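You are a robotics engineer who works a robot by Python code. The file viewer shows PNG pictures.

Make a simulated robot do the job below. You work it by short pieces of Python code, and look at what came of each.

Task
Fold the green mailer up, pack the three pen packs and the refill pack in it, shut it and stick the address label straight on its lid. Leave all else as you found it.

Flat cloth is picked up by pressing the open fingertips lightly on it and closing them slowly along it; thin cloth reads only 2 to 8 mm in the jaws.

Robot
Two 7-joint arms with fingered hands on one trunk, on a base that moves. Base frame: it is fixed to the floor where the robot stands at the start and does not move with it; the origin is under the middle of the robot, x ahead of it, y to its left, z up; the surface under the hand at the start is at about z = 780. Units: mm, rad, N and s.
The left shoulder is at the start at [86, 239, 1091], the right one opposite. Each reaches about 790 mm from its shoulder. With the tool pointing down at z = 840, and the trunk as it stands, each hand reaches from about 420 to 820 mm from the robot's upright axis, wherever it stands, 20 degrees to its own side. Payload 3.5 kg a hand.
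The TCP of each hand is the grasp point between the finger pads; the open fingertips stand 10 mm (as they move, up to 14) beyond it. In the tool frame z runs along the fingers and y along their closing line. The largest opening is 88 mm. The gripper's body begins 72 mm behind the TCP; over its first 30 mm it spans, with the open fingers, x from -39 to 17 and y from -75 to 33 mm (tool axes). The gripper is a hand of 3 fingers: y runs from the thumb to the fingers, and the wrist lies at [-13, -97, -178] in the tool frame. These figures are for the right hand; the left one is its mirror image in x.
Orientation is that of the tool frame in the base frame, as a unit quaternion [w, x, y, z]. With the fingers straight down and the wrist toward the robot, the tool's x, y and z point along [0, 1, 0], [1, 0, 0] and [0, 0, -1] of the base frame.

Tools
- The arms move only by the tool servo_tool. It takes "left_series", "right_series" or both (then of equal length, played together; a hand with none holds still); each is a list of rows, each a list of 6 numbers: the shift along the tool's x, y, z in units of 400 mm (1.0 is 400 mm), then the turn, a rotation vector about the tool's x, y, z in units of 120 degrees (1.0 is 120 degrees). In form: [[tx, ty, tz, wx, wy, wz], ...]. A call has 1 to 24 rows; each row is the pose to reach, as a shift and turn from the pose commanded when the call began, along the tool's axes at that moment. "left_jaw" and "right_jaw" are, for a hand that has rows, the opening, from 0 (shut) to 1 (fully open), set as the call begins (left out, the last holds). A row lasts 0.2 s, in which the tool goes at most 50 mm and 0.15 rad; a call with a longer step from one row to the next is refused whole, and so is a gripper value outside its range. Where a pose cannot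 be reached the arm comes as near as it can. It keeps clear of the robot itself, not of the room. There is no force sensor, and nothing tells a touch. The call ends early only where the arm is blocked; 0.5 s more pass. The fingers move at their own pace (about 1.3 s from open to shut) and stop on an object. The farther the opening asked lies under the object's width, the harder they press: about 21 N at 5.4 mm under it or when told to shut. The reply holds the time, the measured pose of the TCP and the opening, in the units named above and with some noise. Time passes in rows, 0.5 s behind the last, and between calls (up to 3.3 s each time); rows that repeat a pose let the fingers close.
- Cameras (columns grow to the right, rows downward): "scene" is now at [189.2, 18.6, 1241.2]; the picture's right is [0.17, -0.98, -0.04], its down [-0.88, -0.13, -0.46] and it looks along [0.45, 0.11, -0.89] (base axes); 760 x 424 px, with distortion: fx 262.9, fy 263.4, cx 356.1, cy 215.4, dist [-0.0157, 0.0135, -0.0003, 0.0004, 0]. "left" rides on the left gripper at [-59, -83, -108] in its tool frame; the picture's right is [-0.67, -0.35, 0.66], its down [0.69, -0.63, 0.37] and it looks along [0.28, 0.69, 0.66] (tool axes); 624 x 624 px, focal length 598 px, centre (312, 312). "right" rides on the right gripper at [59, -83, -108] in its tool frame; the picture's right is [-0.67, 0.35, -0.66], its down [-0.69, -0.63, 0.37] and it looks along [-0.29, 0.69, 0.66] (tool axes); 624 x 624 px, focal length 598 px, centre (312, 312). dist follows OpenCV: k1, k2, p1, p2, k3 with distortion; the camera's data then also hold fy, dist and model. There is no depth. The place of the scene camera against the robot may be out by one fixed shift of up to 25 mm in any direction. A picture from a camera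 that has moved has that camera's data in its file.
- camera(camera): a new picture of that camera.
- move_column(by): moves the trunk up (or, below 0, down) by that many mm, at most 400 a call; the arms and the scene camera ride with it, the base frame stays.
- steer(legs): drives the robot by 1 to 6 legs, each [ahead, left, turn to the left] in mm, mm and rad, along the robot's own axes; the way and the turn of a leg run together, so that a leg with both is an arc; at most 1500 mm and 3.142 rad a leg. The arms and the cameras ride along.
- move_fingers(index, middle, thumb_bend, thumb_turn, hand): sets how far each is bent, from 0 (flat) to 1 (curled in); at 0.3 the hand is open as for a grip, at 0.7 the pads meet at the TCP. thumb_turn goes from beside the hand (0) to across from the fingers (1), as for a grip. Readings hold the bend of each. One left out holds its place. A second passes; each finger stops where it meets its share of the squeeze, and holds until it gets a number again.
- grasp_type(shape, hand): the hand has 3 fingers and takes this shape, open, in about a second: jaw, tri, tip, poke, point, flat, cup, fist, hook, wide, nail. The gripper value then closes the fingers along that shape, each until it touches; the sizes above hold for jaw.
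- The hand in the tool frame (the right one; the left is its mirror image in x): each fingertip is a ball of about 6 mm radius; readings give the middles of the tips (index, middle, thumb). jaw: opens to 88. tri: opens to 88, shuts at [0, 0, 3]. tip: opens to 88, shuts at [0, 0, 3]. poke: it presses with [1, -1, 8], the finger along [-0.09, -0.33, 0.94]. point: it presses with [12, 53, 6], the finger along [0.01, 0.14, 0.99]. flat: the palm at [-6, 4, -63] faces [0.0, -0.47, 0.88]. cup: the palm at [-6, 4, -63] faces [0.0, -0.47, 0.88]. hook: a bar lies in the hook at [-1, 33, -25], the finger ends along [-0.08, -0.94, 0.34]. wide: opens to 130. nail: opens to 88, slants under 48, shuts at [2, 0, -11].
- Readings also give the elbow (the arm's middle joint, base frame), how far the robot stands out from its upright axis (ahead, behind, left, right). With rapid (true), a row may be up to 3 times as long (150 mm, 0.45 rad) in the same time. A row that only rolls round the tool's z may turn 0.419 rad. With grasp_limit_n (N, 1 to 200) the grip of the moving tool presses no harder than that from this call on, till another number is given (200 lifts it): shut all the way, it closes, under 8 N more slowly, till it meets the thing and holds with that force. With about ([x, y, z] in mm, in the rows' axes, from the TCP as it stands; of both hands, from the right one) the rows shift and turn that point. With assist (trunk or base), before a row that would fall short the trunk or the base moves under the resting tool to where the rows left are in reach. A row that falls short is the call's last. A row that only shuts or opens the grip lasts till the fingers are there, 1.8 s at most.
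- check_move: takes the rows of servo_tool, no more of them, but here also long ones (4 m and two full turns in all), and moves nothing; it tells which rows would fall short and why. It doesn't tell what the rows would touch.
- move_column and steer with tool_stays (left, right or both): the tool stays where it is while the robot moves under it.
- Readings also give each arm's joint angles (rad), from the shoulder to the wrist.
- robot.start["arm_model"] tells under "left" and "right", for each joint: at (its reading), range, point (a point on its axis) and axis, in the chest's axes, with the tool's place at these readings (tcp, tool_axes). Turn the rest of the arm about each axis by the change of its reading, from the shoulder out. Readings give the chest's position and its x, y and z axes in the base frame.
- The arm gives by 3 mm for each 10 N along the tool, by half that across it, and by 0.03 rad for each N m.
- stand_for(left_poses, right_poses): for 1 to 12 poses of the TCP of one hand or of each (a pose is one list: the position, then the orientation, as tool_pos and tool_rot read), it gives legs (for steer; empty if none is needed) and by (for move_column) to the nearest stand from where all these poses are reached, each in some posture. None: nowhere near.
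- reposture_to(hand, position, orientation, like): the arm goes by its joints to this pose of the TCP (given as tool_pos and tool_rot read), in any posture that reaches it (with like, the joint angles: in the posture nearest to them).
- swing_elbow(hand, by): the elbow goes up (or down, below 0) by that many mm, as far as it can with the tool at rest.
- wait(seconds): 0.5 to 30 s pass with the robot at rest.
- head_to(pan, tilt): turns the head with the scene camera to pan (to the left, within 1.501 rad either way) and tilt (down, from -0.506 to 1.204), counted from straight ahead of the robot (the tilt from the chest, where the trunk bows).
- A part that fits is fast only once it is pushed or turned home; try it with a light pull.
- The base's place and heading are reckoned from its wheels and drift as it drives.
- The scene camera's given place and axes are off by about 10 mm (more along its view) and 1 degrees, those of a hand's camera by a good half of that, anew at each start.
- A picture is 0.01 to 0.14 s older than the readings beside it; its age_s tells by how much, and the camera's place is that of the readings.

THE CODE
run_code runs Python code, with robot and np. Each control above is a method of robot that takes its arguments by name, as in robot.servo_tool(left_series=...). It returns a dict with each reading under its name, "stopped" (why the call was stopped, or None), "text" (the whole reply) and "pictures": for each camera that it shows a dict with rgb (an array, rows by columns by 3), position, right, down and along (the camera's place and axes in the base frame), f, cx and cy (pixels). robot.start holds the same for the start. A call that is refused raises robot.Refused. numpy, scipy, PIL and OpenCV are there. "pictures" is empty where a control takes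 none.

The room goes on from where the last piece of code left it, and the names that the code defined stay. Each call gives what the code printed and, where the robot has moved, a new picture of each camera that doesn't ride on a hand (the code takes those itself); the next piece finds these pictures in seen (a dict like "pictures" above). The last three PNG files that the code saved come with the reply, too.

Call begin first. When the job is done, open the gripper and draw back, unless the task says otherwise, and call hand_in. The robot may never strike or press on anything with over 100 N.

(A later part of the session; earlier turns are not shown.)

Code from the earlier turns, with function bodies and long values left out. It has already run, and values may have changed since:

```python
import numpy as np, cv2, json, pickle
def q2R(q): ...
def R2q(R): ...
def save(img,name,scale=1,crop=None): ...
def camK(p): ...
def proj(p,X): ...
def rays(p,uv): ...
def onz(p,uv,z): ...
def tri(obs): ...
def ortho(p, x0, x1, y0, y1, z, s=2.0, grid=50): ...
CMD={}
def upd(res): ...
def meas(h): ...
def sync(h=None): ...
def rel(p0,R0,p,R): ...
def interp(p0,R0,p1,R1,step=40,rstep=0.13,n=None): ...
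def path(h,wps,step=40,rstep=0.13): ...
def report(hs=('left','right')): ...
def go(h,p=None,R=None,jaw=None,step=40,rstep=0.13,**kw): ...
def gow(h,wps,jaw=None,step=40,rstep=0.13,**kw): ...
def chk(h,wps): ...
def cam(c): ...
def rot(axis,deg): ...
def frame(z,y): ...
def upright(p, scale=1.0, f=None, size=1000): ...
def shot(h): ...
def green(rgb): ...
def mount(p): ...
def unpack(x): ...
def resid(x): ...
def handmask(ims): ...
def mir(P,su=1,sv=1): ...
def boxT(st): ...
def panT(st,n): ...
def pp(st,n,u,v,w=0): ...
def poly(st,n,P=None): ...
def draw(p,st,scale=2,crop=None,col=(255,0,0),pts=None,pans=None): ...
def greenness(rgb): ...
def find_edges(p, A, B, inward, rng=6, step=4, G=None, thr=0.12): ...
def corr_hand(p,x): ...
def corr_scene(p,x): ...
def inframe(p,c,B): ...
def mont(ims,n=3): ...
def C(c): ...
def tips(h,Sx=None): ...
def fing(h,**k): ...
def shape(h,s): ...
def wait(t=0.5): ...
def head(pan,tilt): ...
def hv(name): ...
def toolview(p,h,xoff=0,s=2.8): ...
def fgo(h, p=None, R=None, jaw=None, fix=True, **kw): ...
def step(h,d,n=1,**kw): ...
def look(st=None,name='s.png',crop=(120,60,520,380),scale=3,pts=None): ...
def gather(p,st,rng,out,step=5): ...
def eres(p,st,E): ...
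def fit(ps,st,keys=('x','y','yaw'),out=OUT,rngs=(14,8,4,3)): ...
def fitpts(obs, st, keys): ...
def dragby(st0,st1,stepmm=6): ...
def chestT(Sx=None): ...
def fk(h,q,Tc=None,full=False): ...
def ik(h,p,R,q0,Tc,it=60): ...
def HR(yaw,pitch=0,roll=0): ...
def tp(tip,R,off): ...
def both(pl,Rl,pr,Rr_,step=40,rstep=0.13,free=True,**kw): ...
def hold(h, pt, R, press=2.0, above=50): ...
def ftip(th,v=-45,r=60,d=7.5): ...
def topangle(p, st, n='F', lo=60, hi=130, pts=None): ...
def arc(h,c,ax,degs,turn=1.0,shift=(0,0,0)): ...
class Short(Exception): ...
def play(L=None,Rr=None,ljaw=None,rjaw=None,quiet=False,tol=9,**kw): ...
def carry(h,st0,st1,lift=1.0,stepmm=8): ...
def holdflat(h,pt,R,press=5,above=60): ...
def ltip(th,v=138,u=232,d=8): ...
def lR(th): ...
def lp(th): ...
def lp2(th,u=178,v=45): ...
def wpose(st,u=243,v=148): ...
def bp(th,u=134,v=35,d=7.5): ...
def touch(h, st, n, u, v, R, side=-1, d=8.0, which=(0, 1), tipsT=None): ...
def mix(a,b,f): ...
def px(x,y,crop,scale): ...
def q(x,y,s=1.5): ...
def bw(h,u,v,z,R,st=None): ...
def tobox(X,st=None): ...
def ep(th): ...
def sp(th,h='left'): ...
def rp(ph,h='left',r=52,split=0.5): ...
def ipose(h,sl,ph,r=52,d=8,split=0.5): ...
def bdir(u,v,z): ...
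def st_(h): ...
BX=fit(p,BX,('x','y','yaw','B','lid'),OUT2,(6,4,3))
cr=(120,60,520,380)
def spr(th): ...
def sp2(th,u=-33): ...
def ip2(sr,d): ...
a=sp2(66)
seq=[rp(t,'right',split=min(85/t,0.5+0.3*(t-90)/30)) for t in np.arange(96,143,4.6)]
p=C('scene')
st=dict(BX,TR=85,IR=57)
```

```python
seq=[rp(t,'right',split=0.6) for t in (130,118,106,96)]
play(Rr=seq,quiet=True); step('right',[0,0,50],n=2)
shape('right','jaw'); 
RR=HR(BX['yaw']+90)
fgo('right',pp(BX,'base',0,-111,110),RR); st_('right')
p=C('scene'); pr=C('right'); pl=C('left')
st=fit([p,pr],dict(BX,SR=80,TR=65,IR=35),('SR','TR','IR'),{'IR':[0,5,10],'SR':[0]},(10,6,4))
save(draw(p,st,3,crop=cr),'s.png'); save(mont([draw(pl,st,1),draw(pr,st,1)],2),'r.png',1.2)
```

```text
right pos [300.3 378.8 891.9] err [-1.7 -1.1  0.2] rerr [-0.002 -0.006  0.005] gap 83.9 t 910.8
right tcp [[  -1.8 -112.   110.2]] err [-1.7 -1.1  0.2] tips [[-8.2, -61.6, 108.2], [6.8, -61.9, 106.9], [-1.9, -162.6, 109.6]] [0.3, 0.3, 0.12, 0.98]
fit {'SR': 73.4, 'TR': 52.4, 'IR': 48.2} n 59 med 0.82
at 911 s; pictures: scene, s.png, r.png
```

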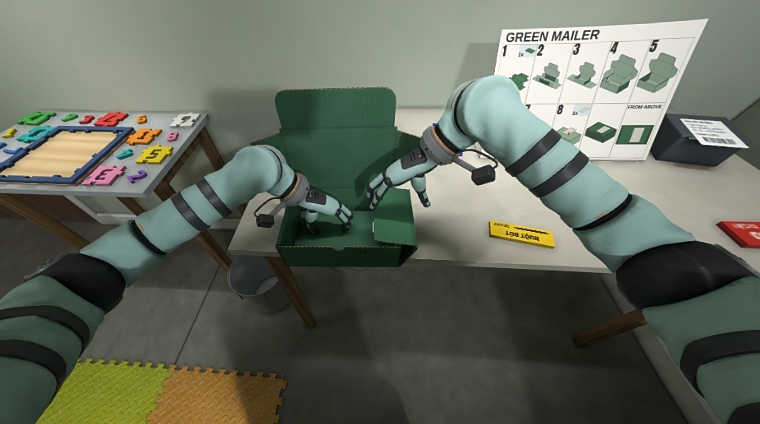

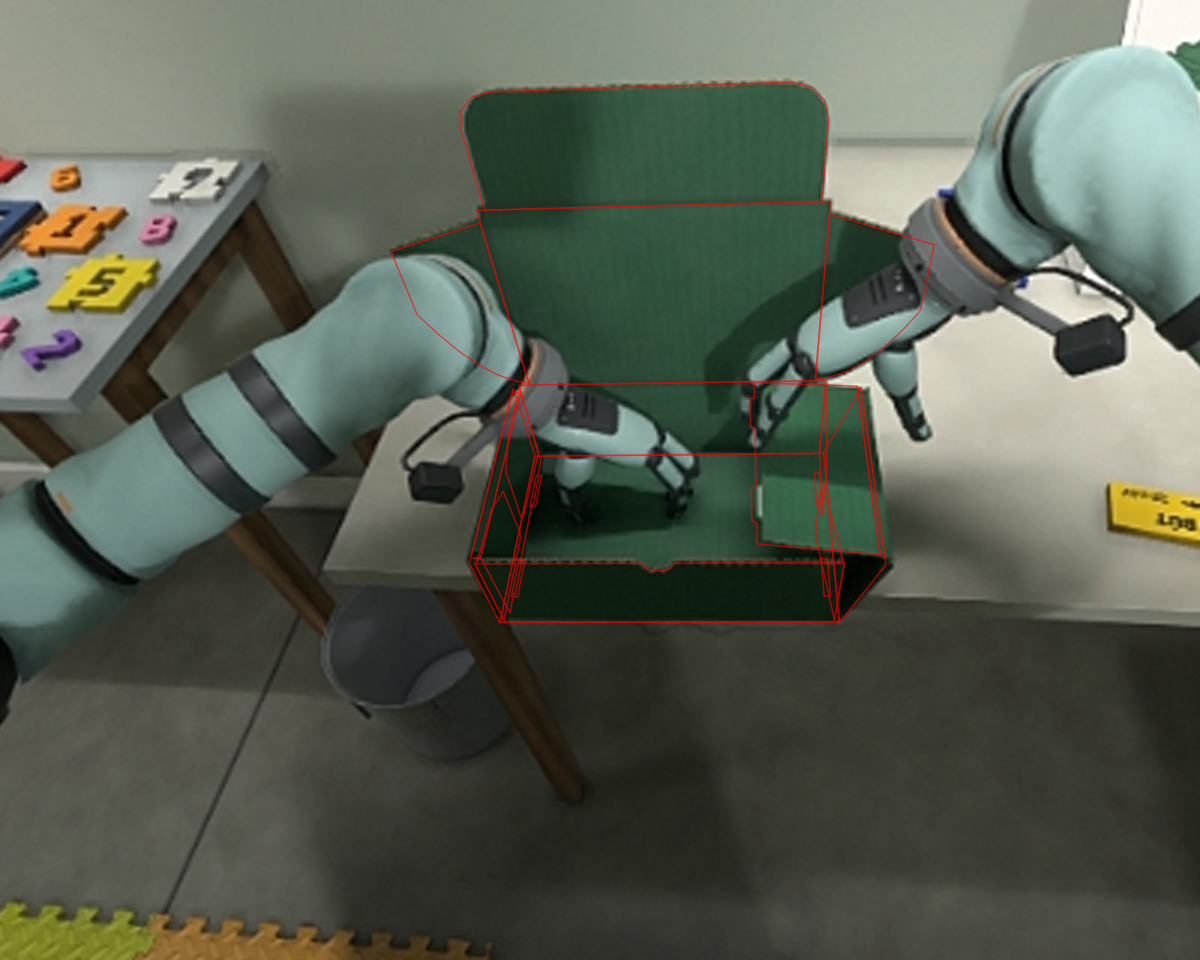

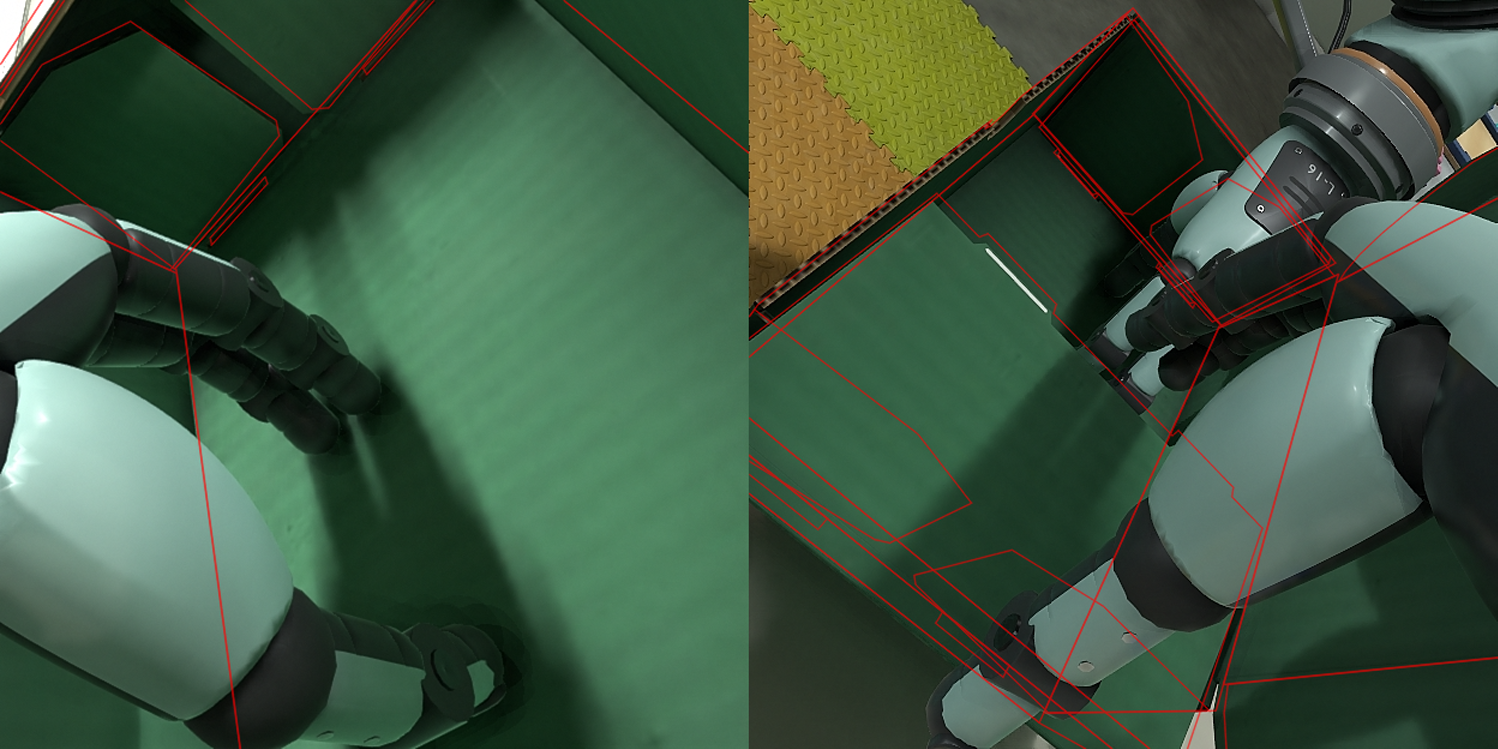

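```python
def bgo(h,u,v,z,R=None,stp=8,**kw): return go(h,pp(BX,'base',u,v,z),R,step=stp,quiet=True,**kw)
bgo('right',0,-130,102,stp=15); bgo('right',0,-122,70); st_('right')
fing('right',index=0.3,middle=0.3,thumb_bend=0.5); st_('right')
bgo('right',0,-112,60,stp=5); st_('right')
fing('right',thumb_bend=0.6); st_('right')
p=C('scene'); pr=C('right'); pl=C('left')
st=dict(BX,SR=86,TR=80,IR=42)
save(draw(p,st,3,crop=cr),'s.png'); save(mont([pl['rgb'],draw(pr,st,1)],2),'r.png',1.2)
```

```text
right tcp [[  -1.6 -123.8   76.8]] err [-1.4 -2.   6.8] tips [[-7.4, -73.4, 76.3], [6.7, -73.8, 76.7], [-2.4, -174.4, 74.8]] [0.3, 0.3, 0.12, 0.98]
right tcp [[   0.2 -123.7   76. ]] err [ 0.4 -1.7  6. ] tips [[-4.4, -76.6, 74.4], [8.4, -72.1, 75.1], [-0.9, -171.5, 72.3]] [0.32, 0.3, 0.2, 0.97]
right tcp [[   0.8 -113.1   67.2]] err [ 0.9 -1.   7.2] tips [[-4.2, -62.7, 67.6], [9.8, -59.8, 68.6], [-2.7, -141.5, 64.4]] [0.29, 0.28, 0.57, 0.97]
right tcp [[   1.9 -114.5   66.9]] err [ 2.1 -2.3  6.9] tips [[-2.5, -62.0, 67.1], [10.1, -58.3, 68.5], [-1.6, -131.8, 62.8]] [0.27, 0.26, 0.56, 0.98]
at 917 s; pictures: scene, s.png, r.png
```

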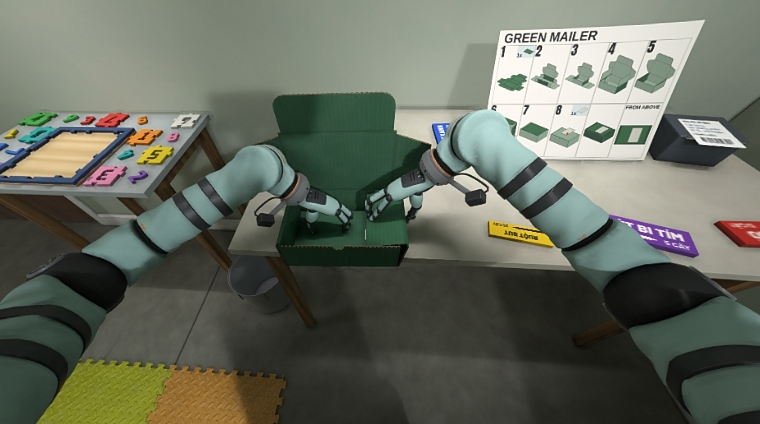

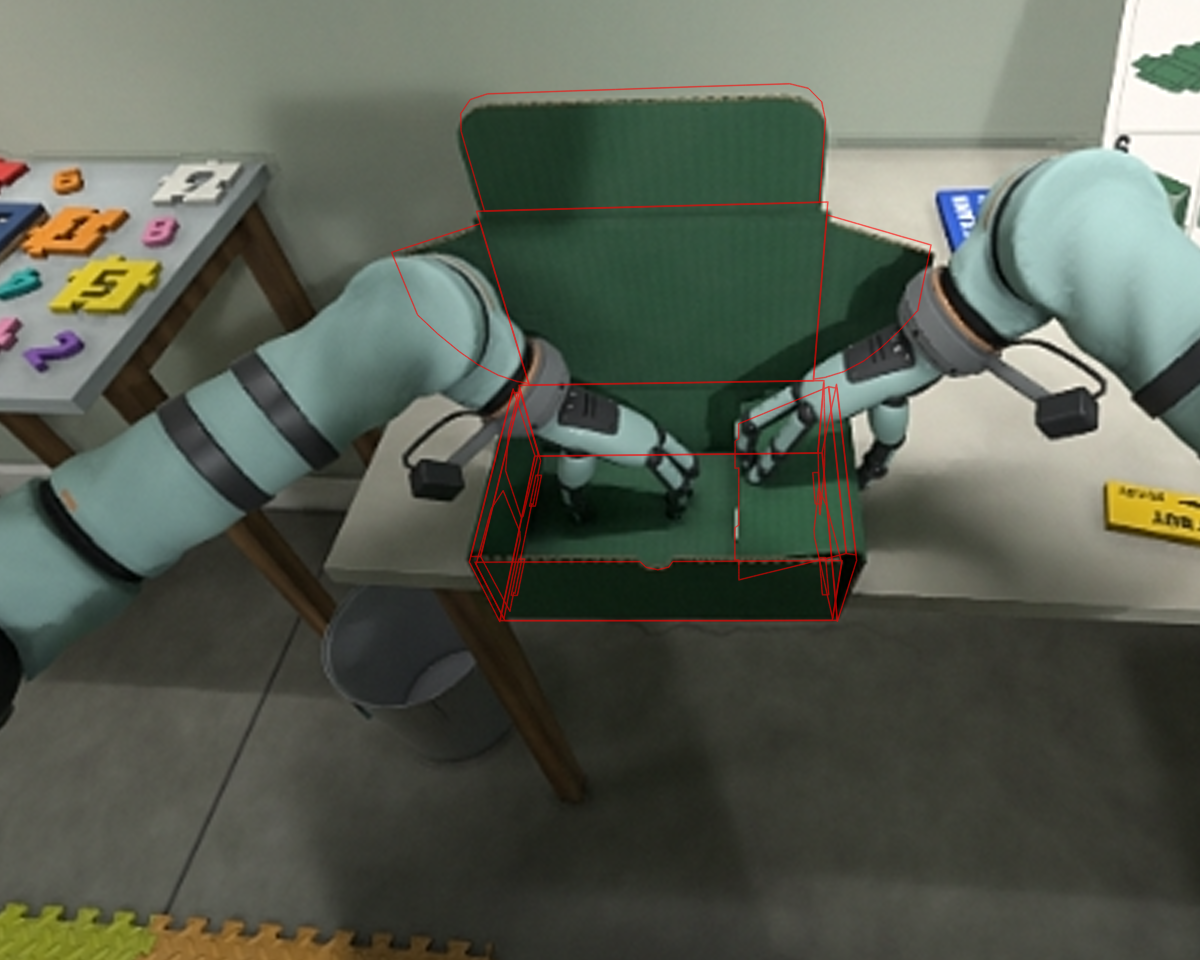

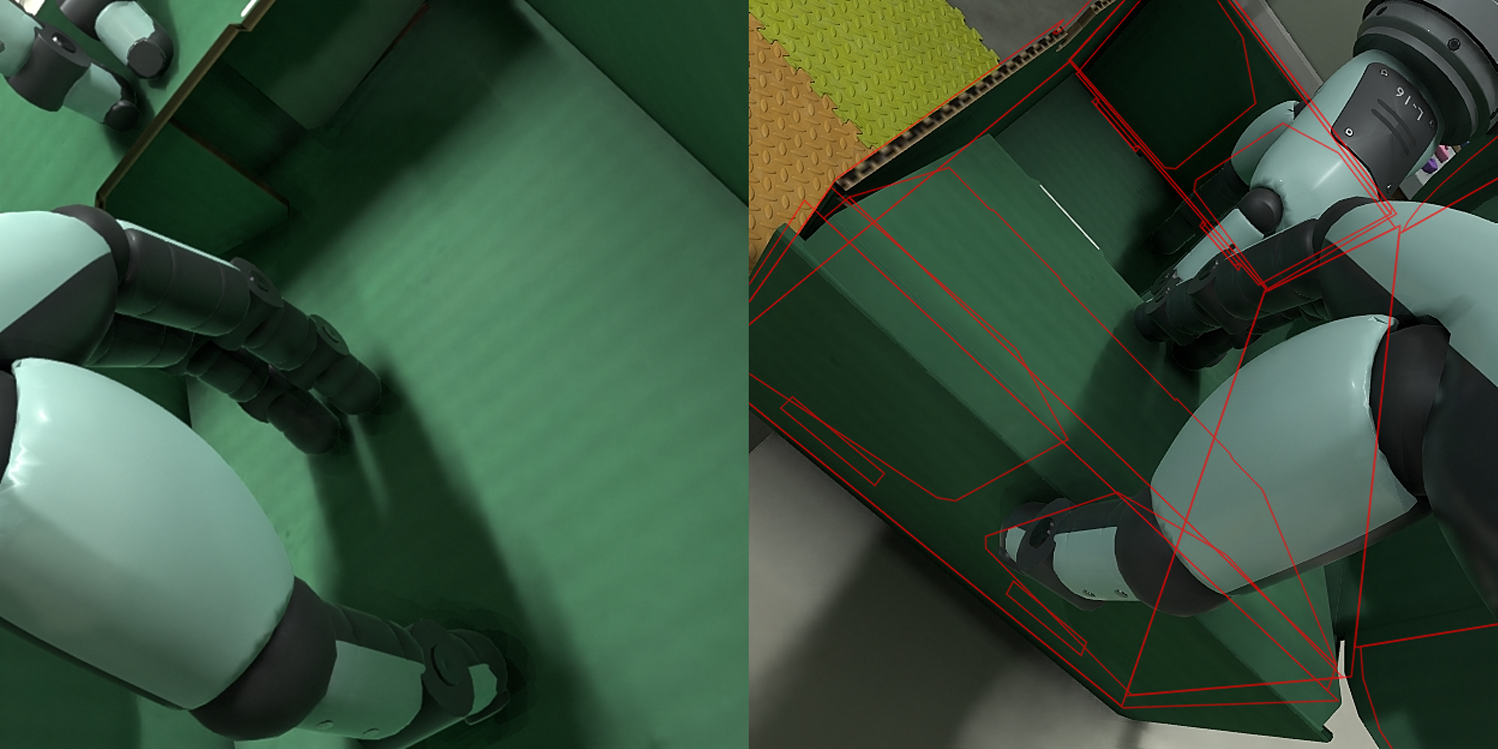

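```python
ux=bdir(1,0,0)
c=tips('right')[2]+(CMD['right'][0]-meas('right')[0])
play(Rr=arc('right',c,ux,[4,8,12],shift=(0,0,2)),quiet=True); st_('right')
step('right',bdir(0,3,0),n=2); st_('right')
p=C('scene'); pr=C('right'); pl=C('left')
st=dict(BX,SR=90,TR=80,IR=25)
save(draw(p,st,3,crop=cr),'s.png'); save(mont([pl['rgb'],draw(pr,st,1)],2),'r.png',1.2)
```

```text
right tcp [[  -0.1 -114.1   65.5]] err [-0.1 -0.9  0. ] tips [[-4.8, -65.6, 74.7], [8.1, -62.7, 74.1], [-2.8, -132.8, 58.2]] [0.32, 0.29, 0.59, 0.99]
right tcp [[   0.6 -110.4   66. ]] err [ 0.6 -0.1  0.5] tips [[-4.1, -61.8, 75.2], [8.8, -58.9, 74.6], [-1.5, -127.9, 59.3]] [0.32, 0.29, 0.47, 0.99]
at 919 s; pictures: scene, s.png, r.png
```

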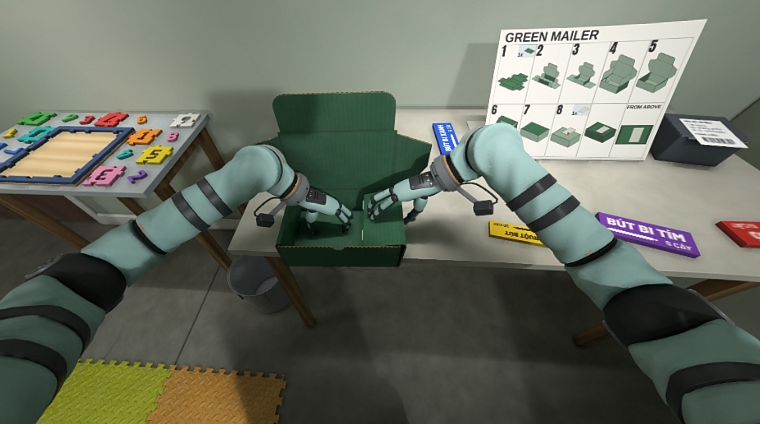

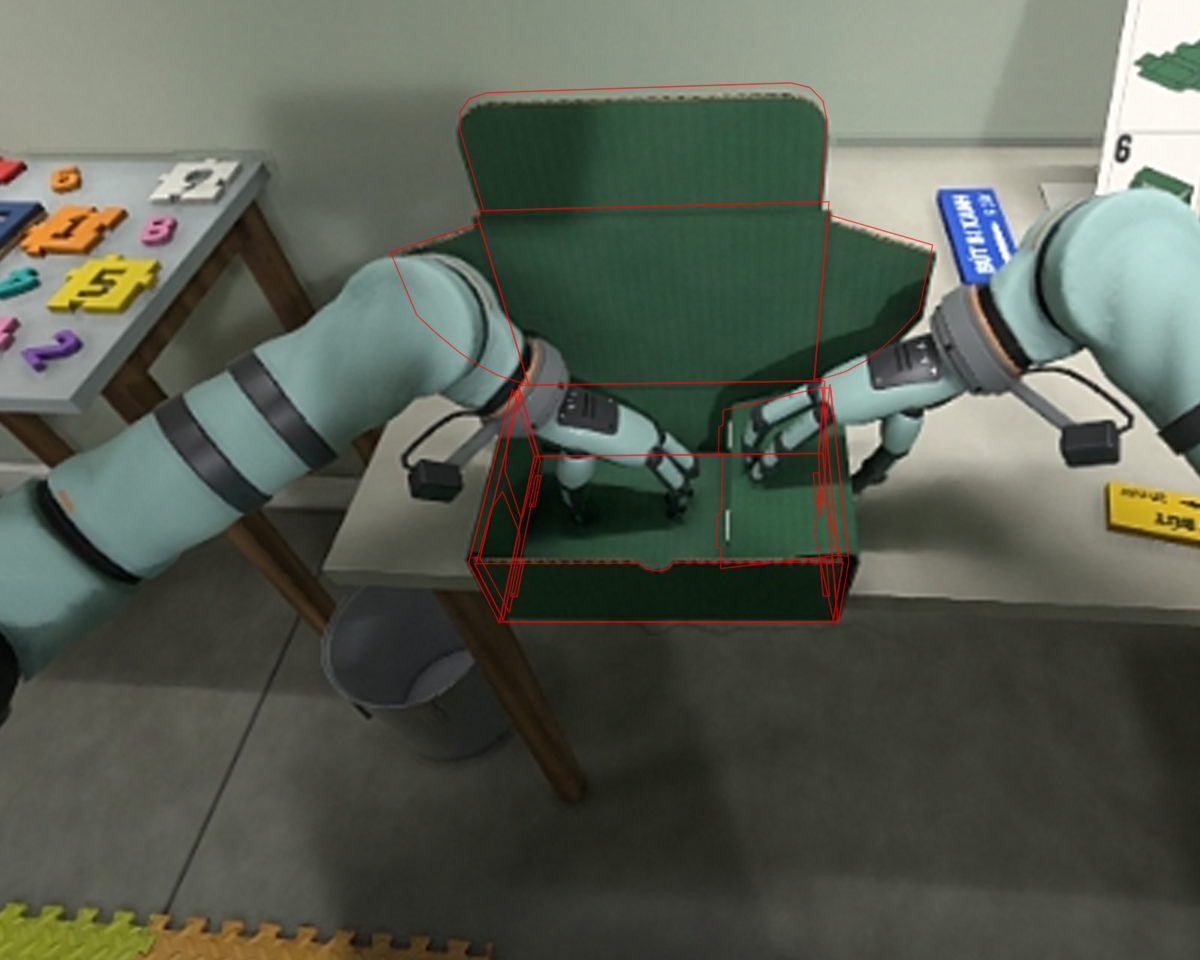

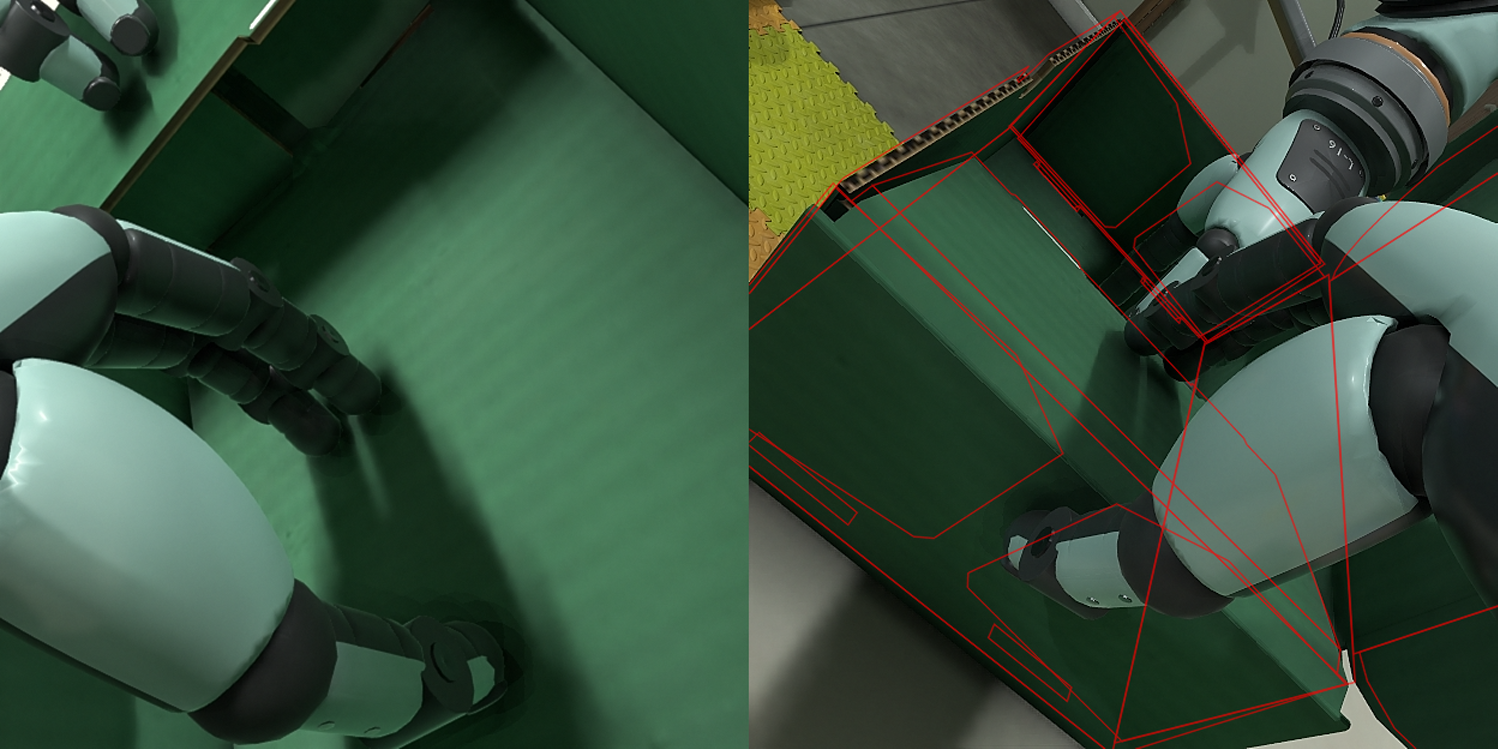

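```python
step('right',bdir(0,4,0),n=2); st_('right')
c=tips('right')[2]+(CMD['right'][0]-meas('right')[0])
play(Rr=arc('right',c,ux,[-4,-8,-12]),quiet=True); st_('right')
step('right',bdir(0,0,-6),n=2); st_('right')
p=C('scene'); pr=C('right'); pl=C('left')
st=dict(BX,SR=90,TR=85,IR=40)
save(draw(p,st,3,crop=cr),'s.png'); save(mont([pl['rgb'],draw(pr,st,1)],2),'r.png',1.2)
```

```text
right tcp [[  -0.4 -108.    65.1]] err [-0.3 -1.8 -0.4] tips [[-5.2, -59.4, 74.3], [7.7, -56.5, 73.7], [-2.5, -125.5, 58.4]] [0.32, 0.29, 0.47, 0.99]
right tcp [[  -0.6 -106.2   61.6]] err [-0.5 -1.  -0.1] tips [[-5.4, -56.8, 60.6], [7.5, -54.0, 59.3], [-3.1, -123.5, 58.3]] [0.32, 0.29, 0.47, 0.99]
right tcp [[  -2.4 -105.9   56.1]] err [-2.4 -0.9  0.4] tips [[-7.3, -56.5, 55.1], [5.6, -53.8, 53.8], [-4.9, -122.0, 52.9]] [0.32, 0.29, 0.45, 0.99]
at 922 s; pictures: scene, s.png, r.png
```

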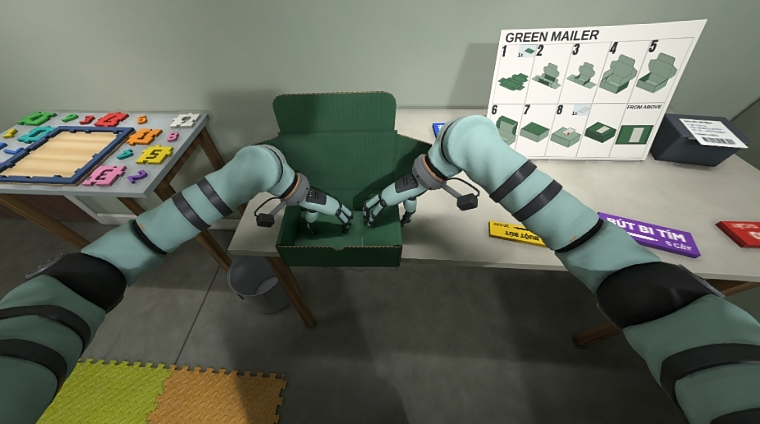

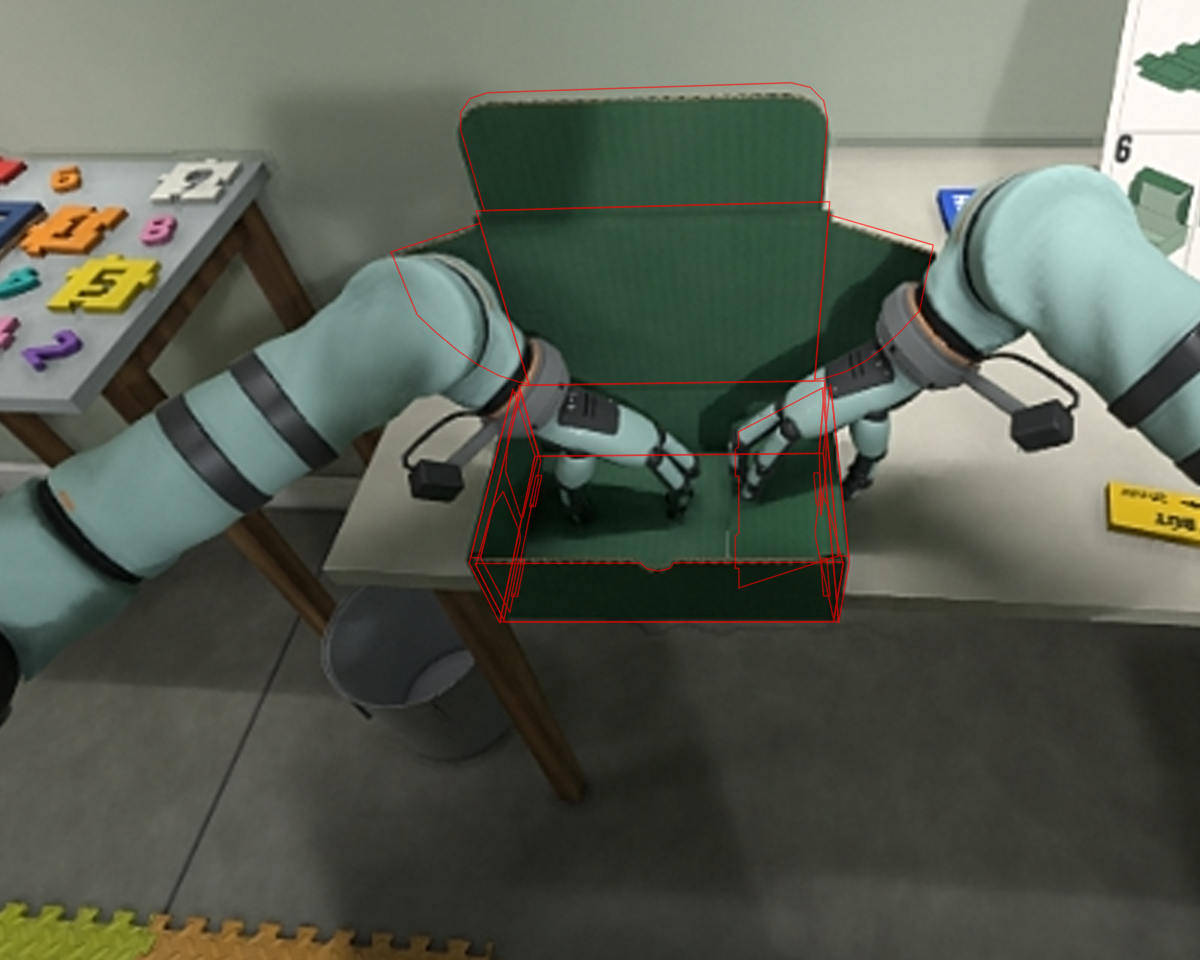

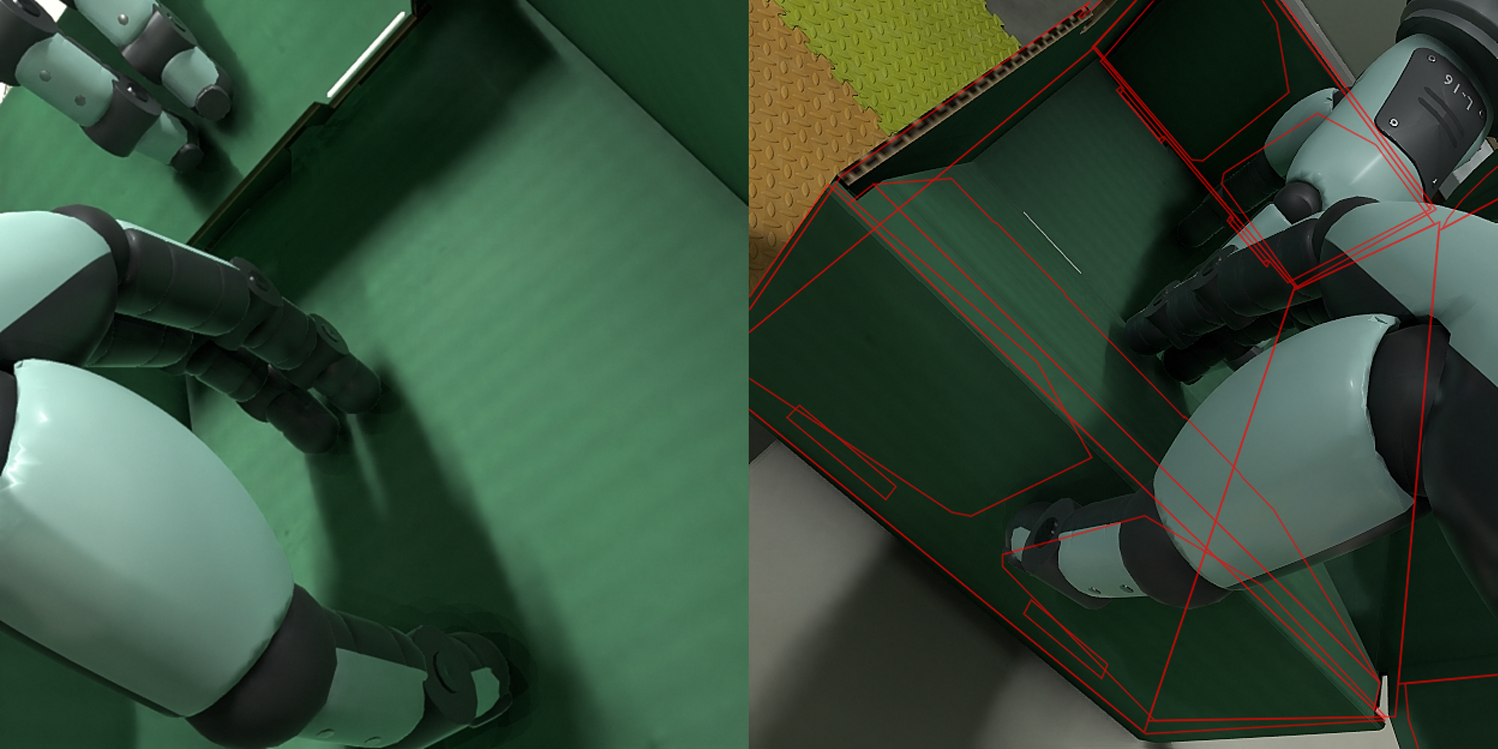

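```python
step('right',bdir(0,-2,-3),n=1); fing('right',index=0.38,middle=0.38,thumb_bend=0.6); st_('right')
step('right',bdir(0,-1,-8),n=2); fing('right',index=0.46,middle=0.46); st_('right')
step('right',bdir(0,-1,-9),n=2); st_('right')
fing('right',index=0.52,middle=0.52); step('right',bdir(0,0,-7),n=2); st_('right')
fing('right',index=0.58,middle=0.58); st_('right')
p=C('scene'); pr=C('right'); pl=C('left')
st=dict(BX,SR=90,TR=88,IR=72)
save(draw(p,st,3,crop=cr),'s.png'); save(mont([pl['rgb'],draw(pr,st,1)],2),'r.png',1.2)
```

```text
right tcp [[  -2.2 -107.4   52.9]] err [-2.1 -0.4  0.2] tips [[-7.1, -67.4, 49.6], [7.2, -67.4, 49.8], [-4.7, -126.5, 49.8]] [0.39, 0.39, 0.51, 0.99]
right tcp [[  -1.7 -108.1   43.8]] err [-1.7  0.  -0.9] tips [[-8.8, -76.7, 40.2], [7.3, -76.7, 39.5], [-4.7, -126.1, 41.0]] [0.46, 0.46, 0.53, 0.99]
right tcp [[  -0.8 -111.1   36.4]] err [-0.6 -1.9  0.7] tips [[-5.8, -79.9, 32.9], [7.6, -79.1, 33.1], [-3.7, -129.1, 33.6]] [0.47, 0.46, 0.53, 0.99]
right tcp [[  -0.2 -109.7   29.3]] err [-0.1 -0.5  0.6] tips [[-4.7, -85.6, 26.5], [9.0, -83.4, 26.5], [-3.1, -127.7, 26.5]] [0.55, 0.52, 0.56, 0.99]
right tcp [[  -0.7 -107.9   29.7]] err [-0.8  1.2  1. ] tips [[-4.2, -87.8, 26.3], [9.3, -88.1, 26.2], [-3.7, -126.0, 26.9]] [0.57, 0.57, 0.59, 0.99]
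at 930 s; pictures: scene, s.png, r.png
```

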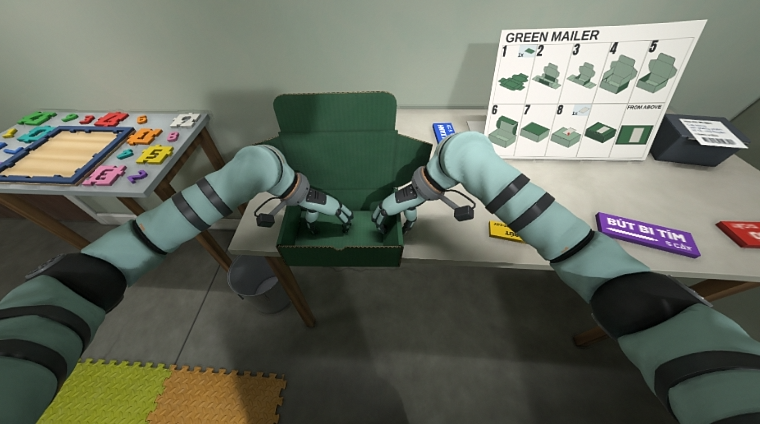

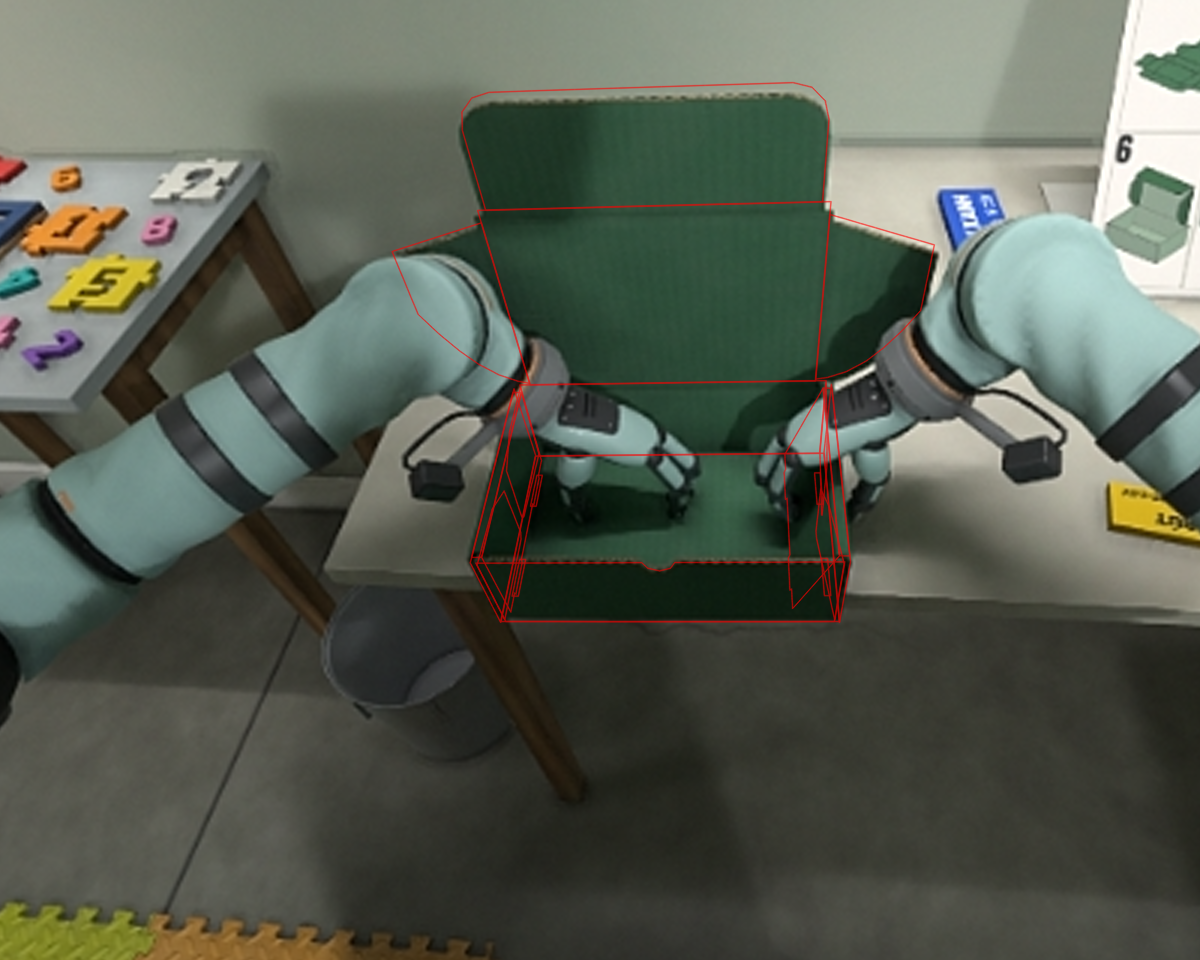

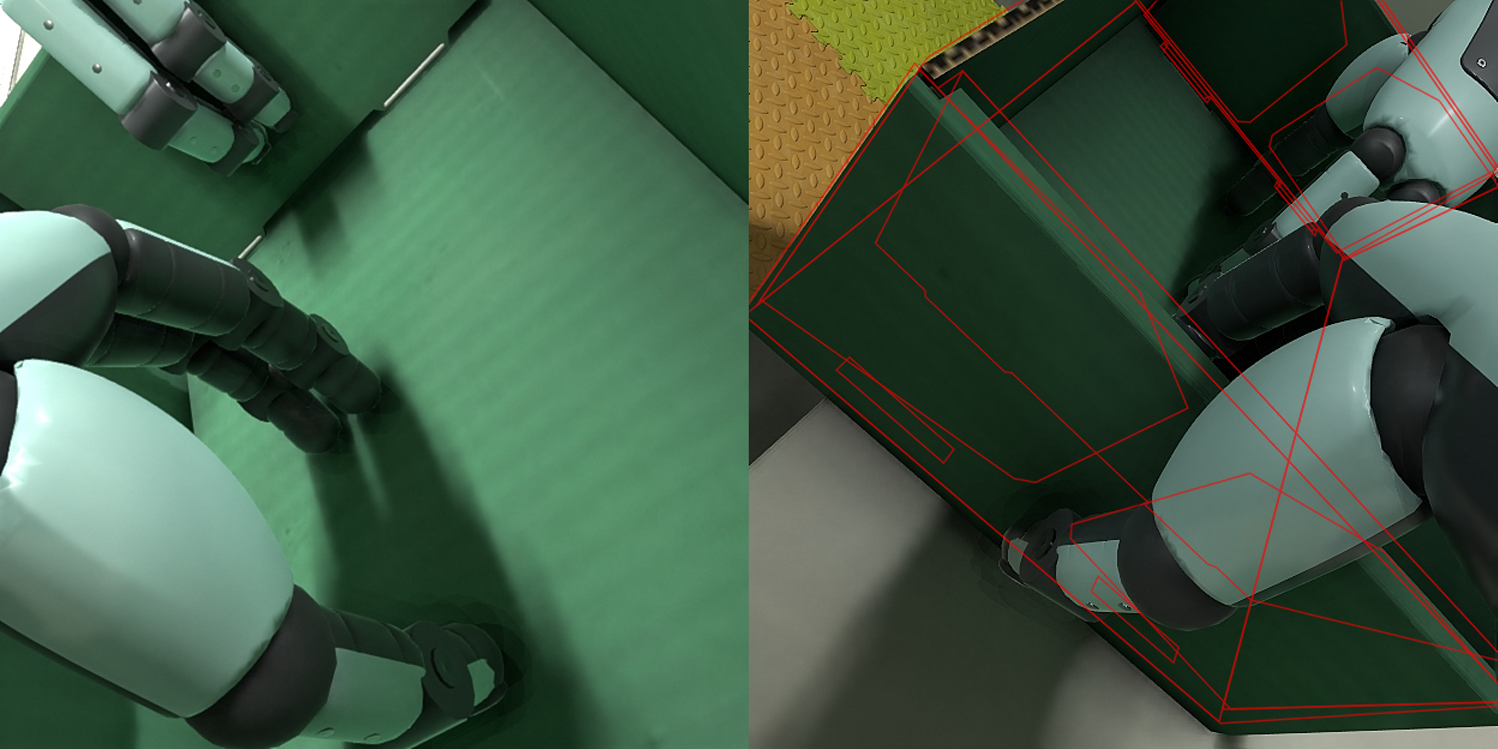

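```python
step('right',bdir(0,-1.5,0)); fing('right',index=0.66,middle=0.66,thumb_bend=0.66)
c=tips('right')[2]+(CMD['right'][0]-meas('right')[0])
play(Rr=arc('right',c,ux,[2,4,6,8]),quiet=True); st_('right')
step('right',[0,0,0],n=6,rjaw=0.0,grasp_limit_n=200); st_('right')
wait(2)
p=C('scene'); pr=C('right'); pl=C('left')
st=dict(BX,SR=90,TR=90,IR=90)
save(draw(p,st,3,crop=cr),'s.png'); save(mont([pl['rgb'],pr['rgb']],2),'r.png',1.2)
```

```text
right tcp [[  -0.3 -111.9   31.3]] err [-0.2 -0.6  0.8] tips [[-5.2, -91.2, 29.0], [8.6, -91.4, 28.1], [-1.3, -123.7, 26.8]] [0.55, 0.55, 0.65, 1.0]
right tcp [[  -0.8 -114.9   29.2]] err [-0.5 -3.6 -1.3] tips [[-5.3, -105.7, 27.3], [8.3, -104.7, 28.8], [-2.3, -121.6, 27.7]] [0.67, 0.67, 0.67, 1.0]
at 937 s; pictures: scene, s.png, r.png
```

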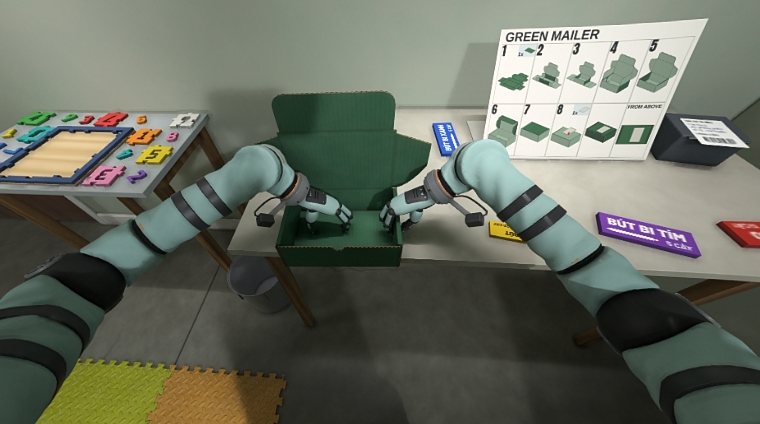

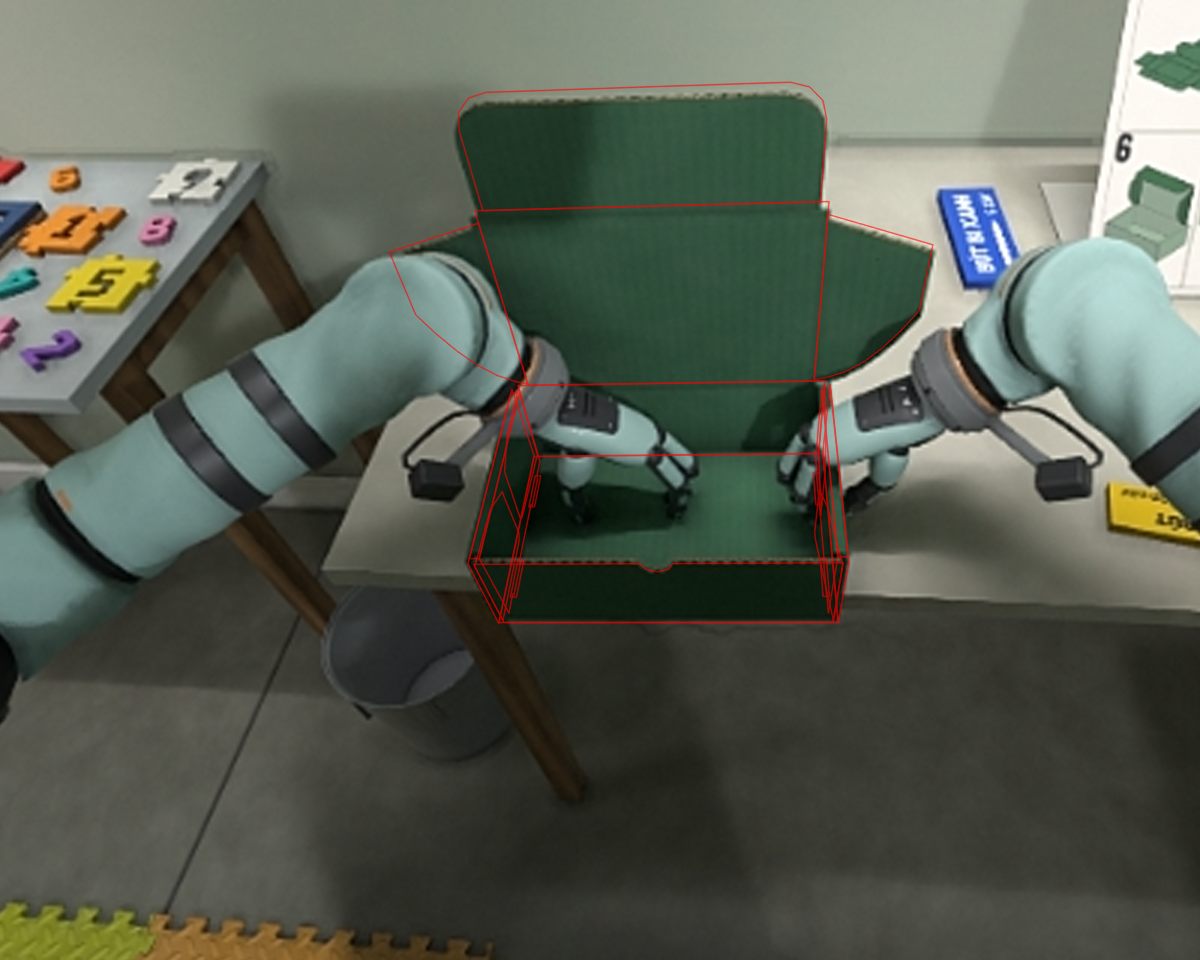

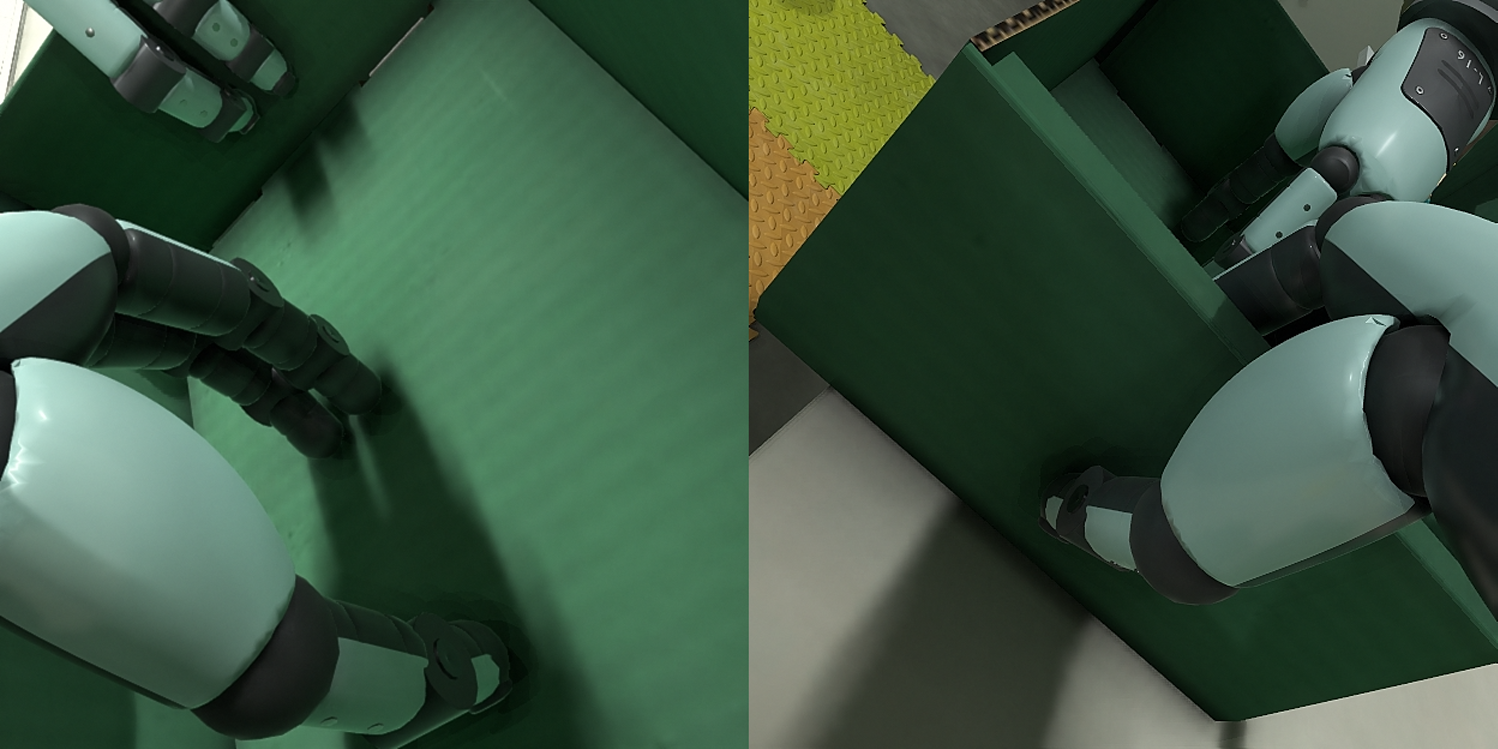

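```python
BX.update(SR=90,TR=90,IR=90,FR=90,BR=90,B=89,lid=4)
step('left',[0,0,110],n=5,tol=12)
fgo('left',CMD['left'][0]+np.array([-40,170,30]),fix=False)
st1=dict(BX,x=365,y=410,yaw=1.5)
carry('right',BX,st1,lift=1.0)
step('right',[0,0,0],n=4,rjaw=0.55); step('right',[0,0,110],n=4)
p=C('scene')
OUT4={'T':range(0,9),'WL':range(3,8),'WR':range(3,8),'F':[0,8]}
BX=fit(p,st1,('x','y','yaw','lid'),OUT4,(10,6,4,3))
save(draw(p,BX,3,crop=(200,40,600,360)),'s.png'); save(C('right')['rgb'],'r.png',1.2)
```

```text
left pos [258.7 691.4 927.9] err [-3.   0.   1.1] rerr [ 0.004 -0.002 -0.   ] gap 54.6 t 940.8
right pos [369.6 297.7 810.6] err [ 1.7 -1.  -1.6] rerr [-0.002  0.006  0.004] gap 9.2 t 944.8
fit {'x': 383.9, 'y': 410.9, 'yaw': -5.8, 'lid': 5.0} n 169 med 0.27
at 949 s; pictures: scene, s.png, r.png
```

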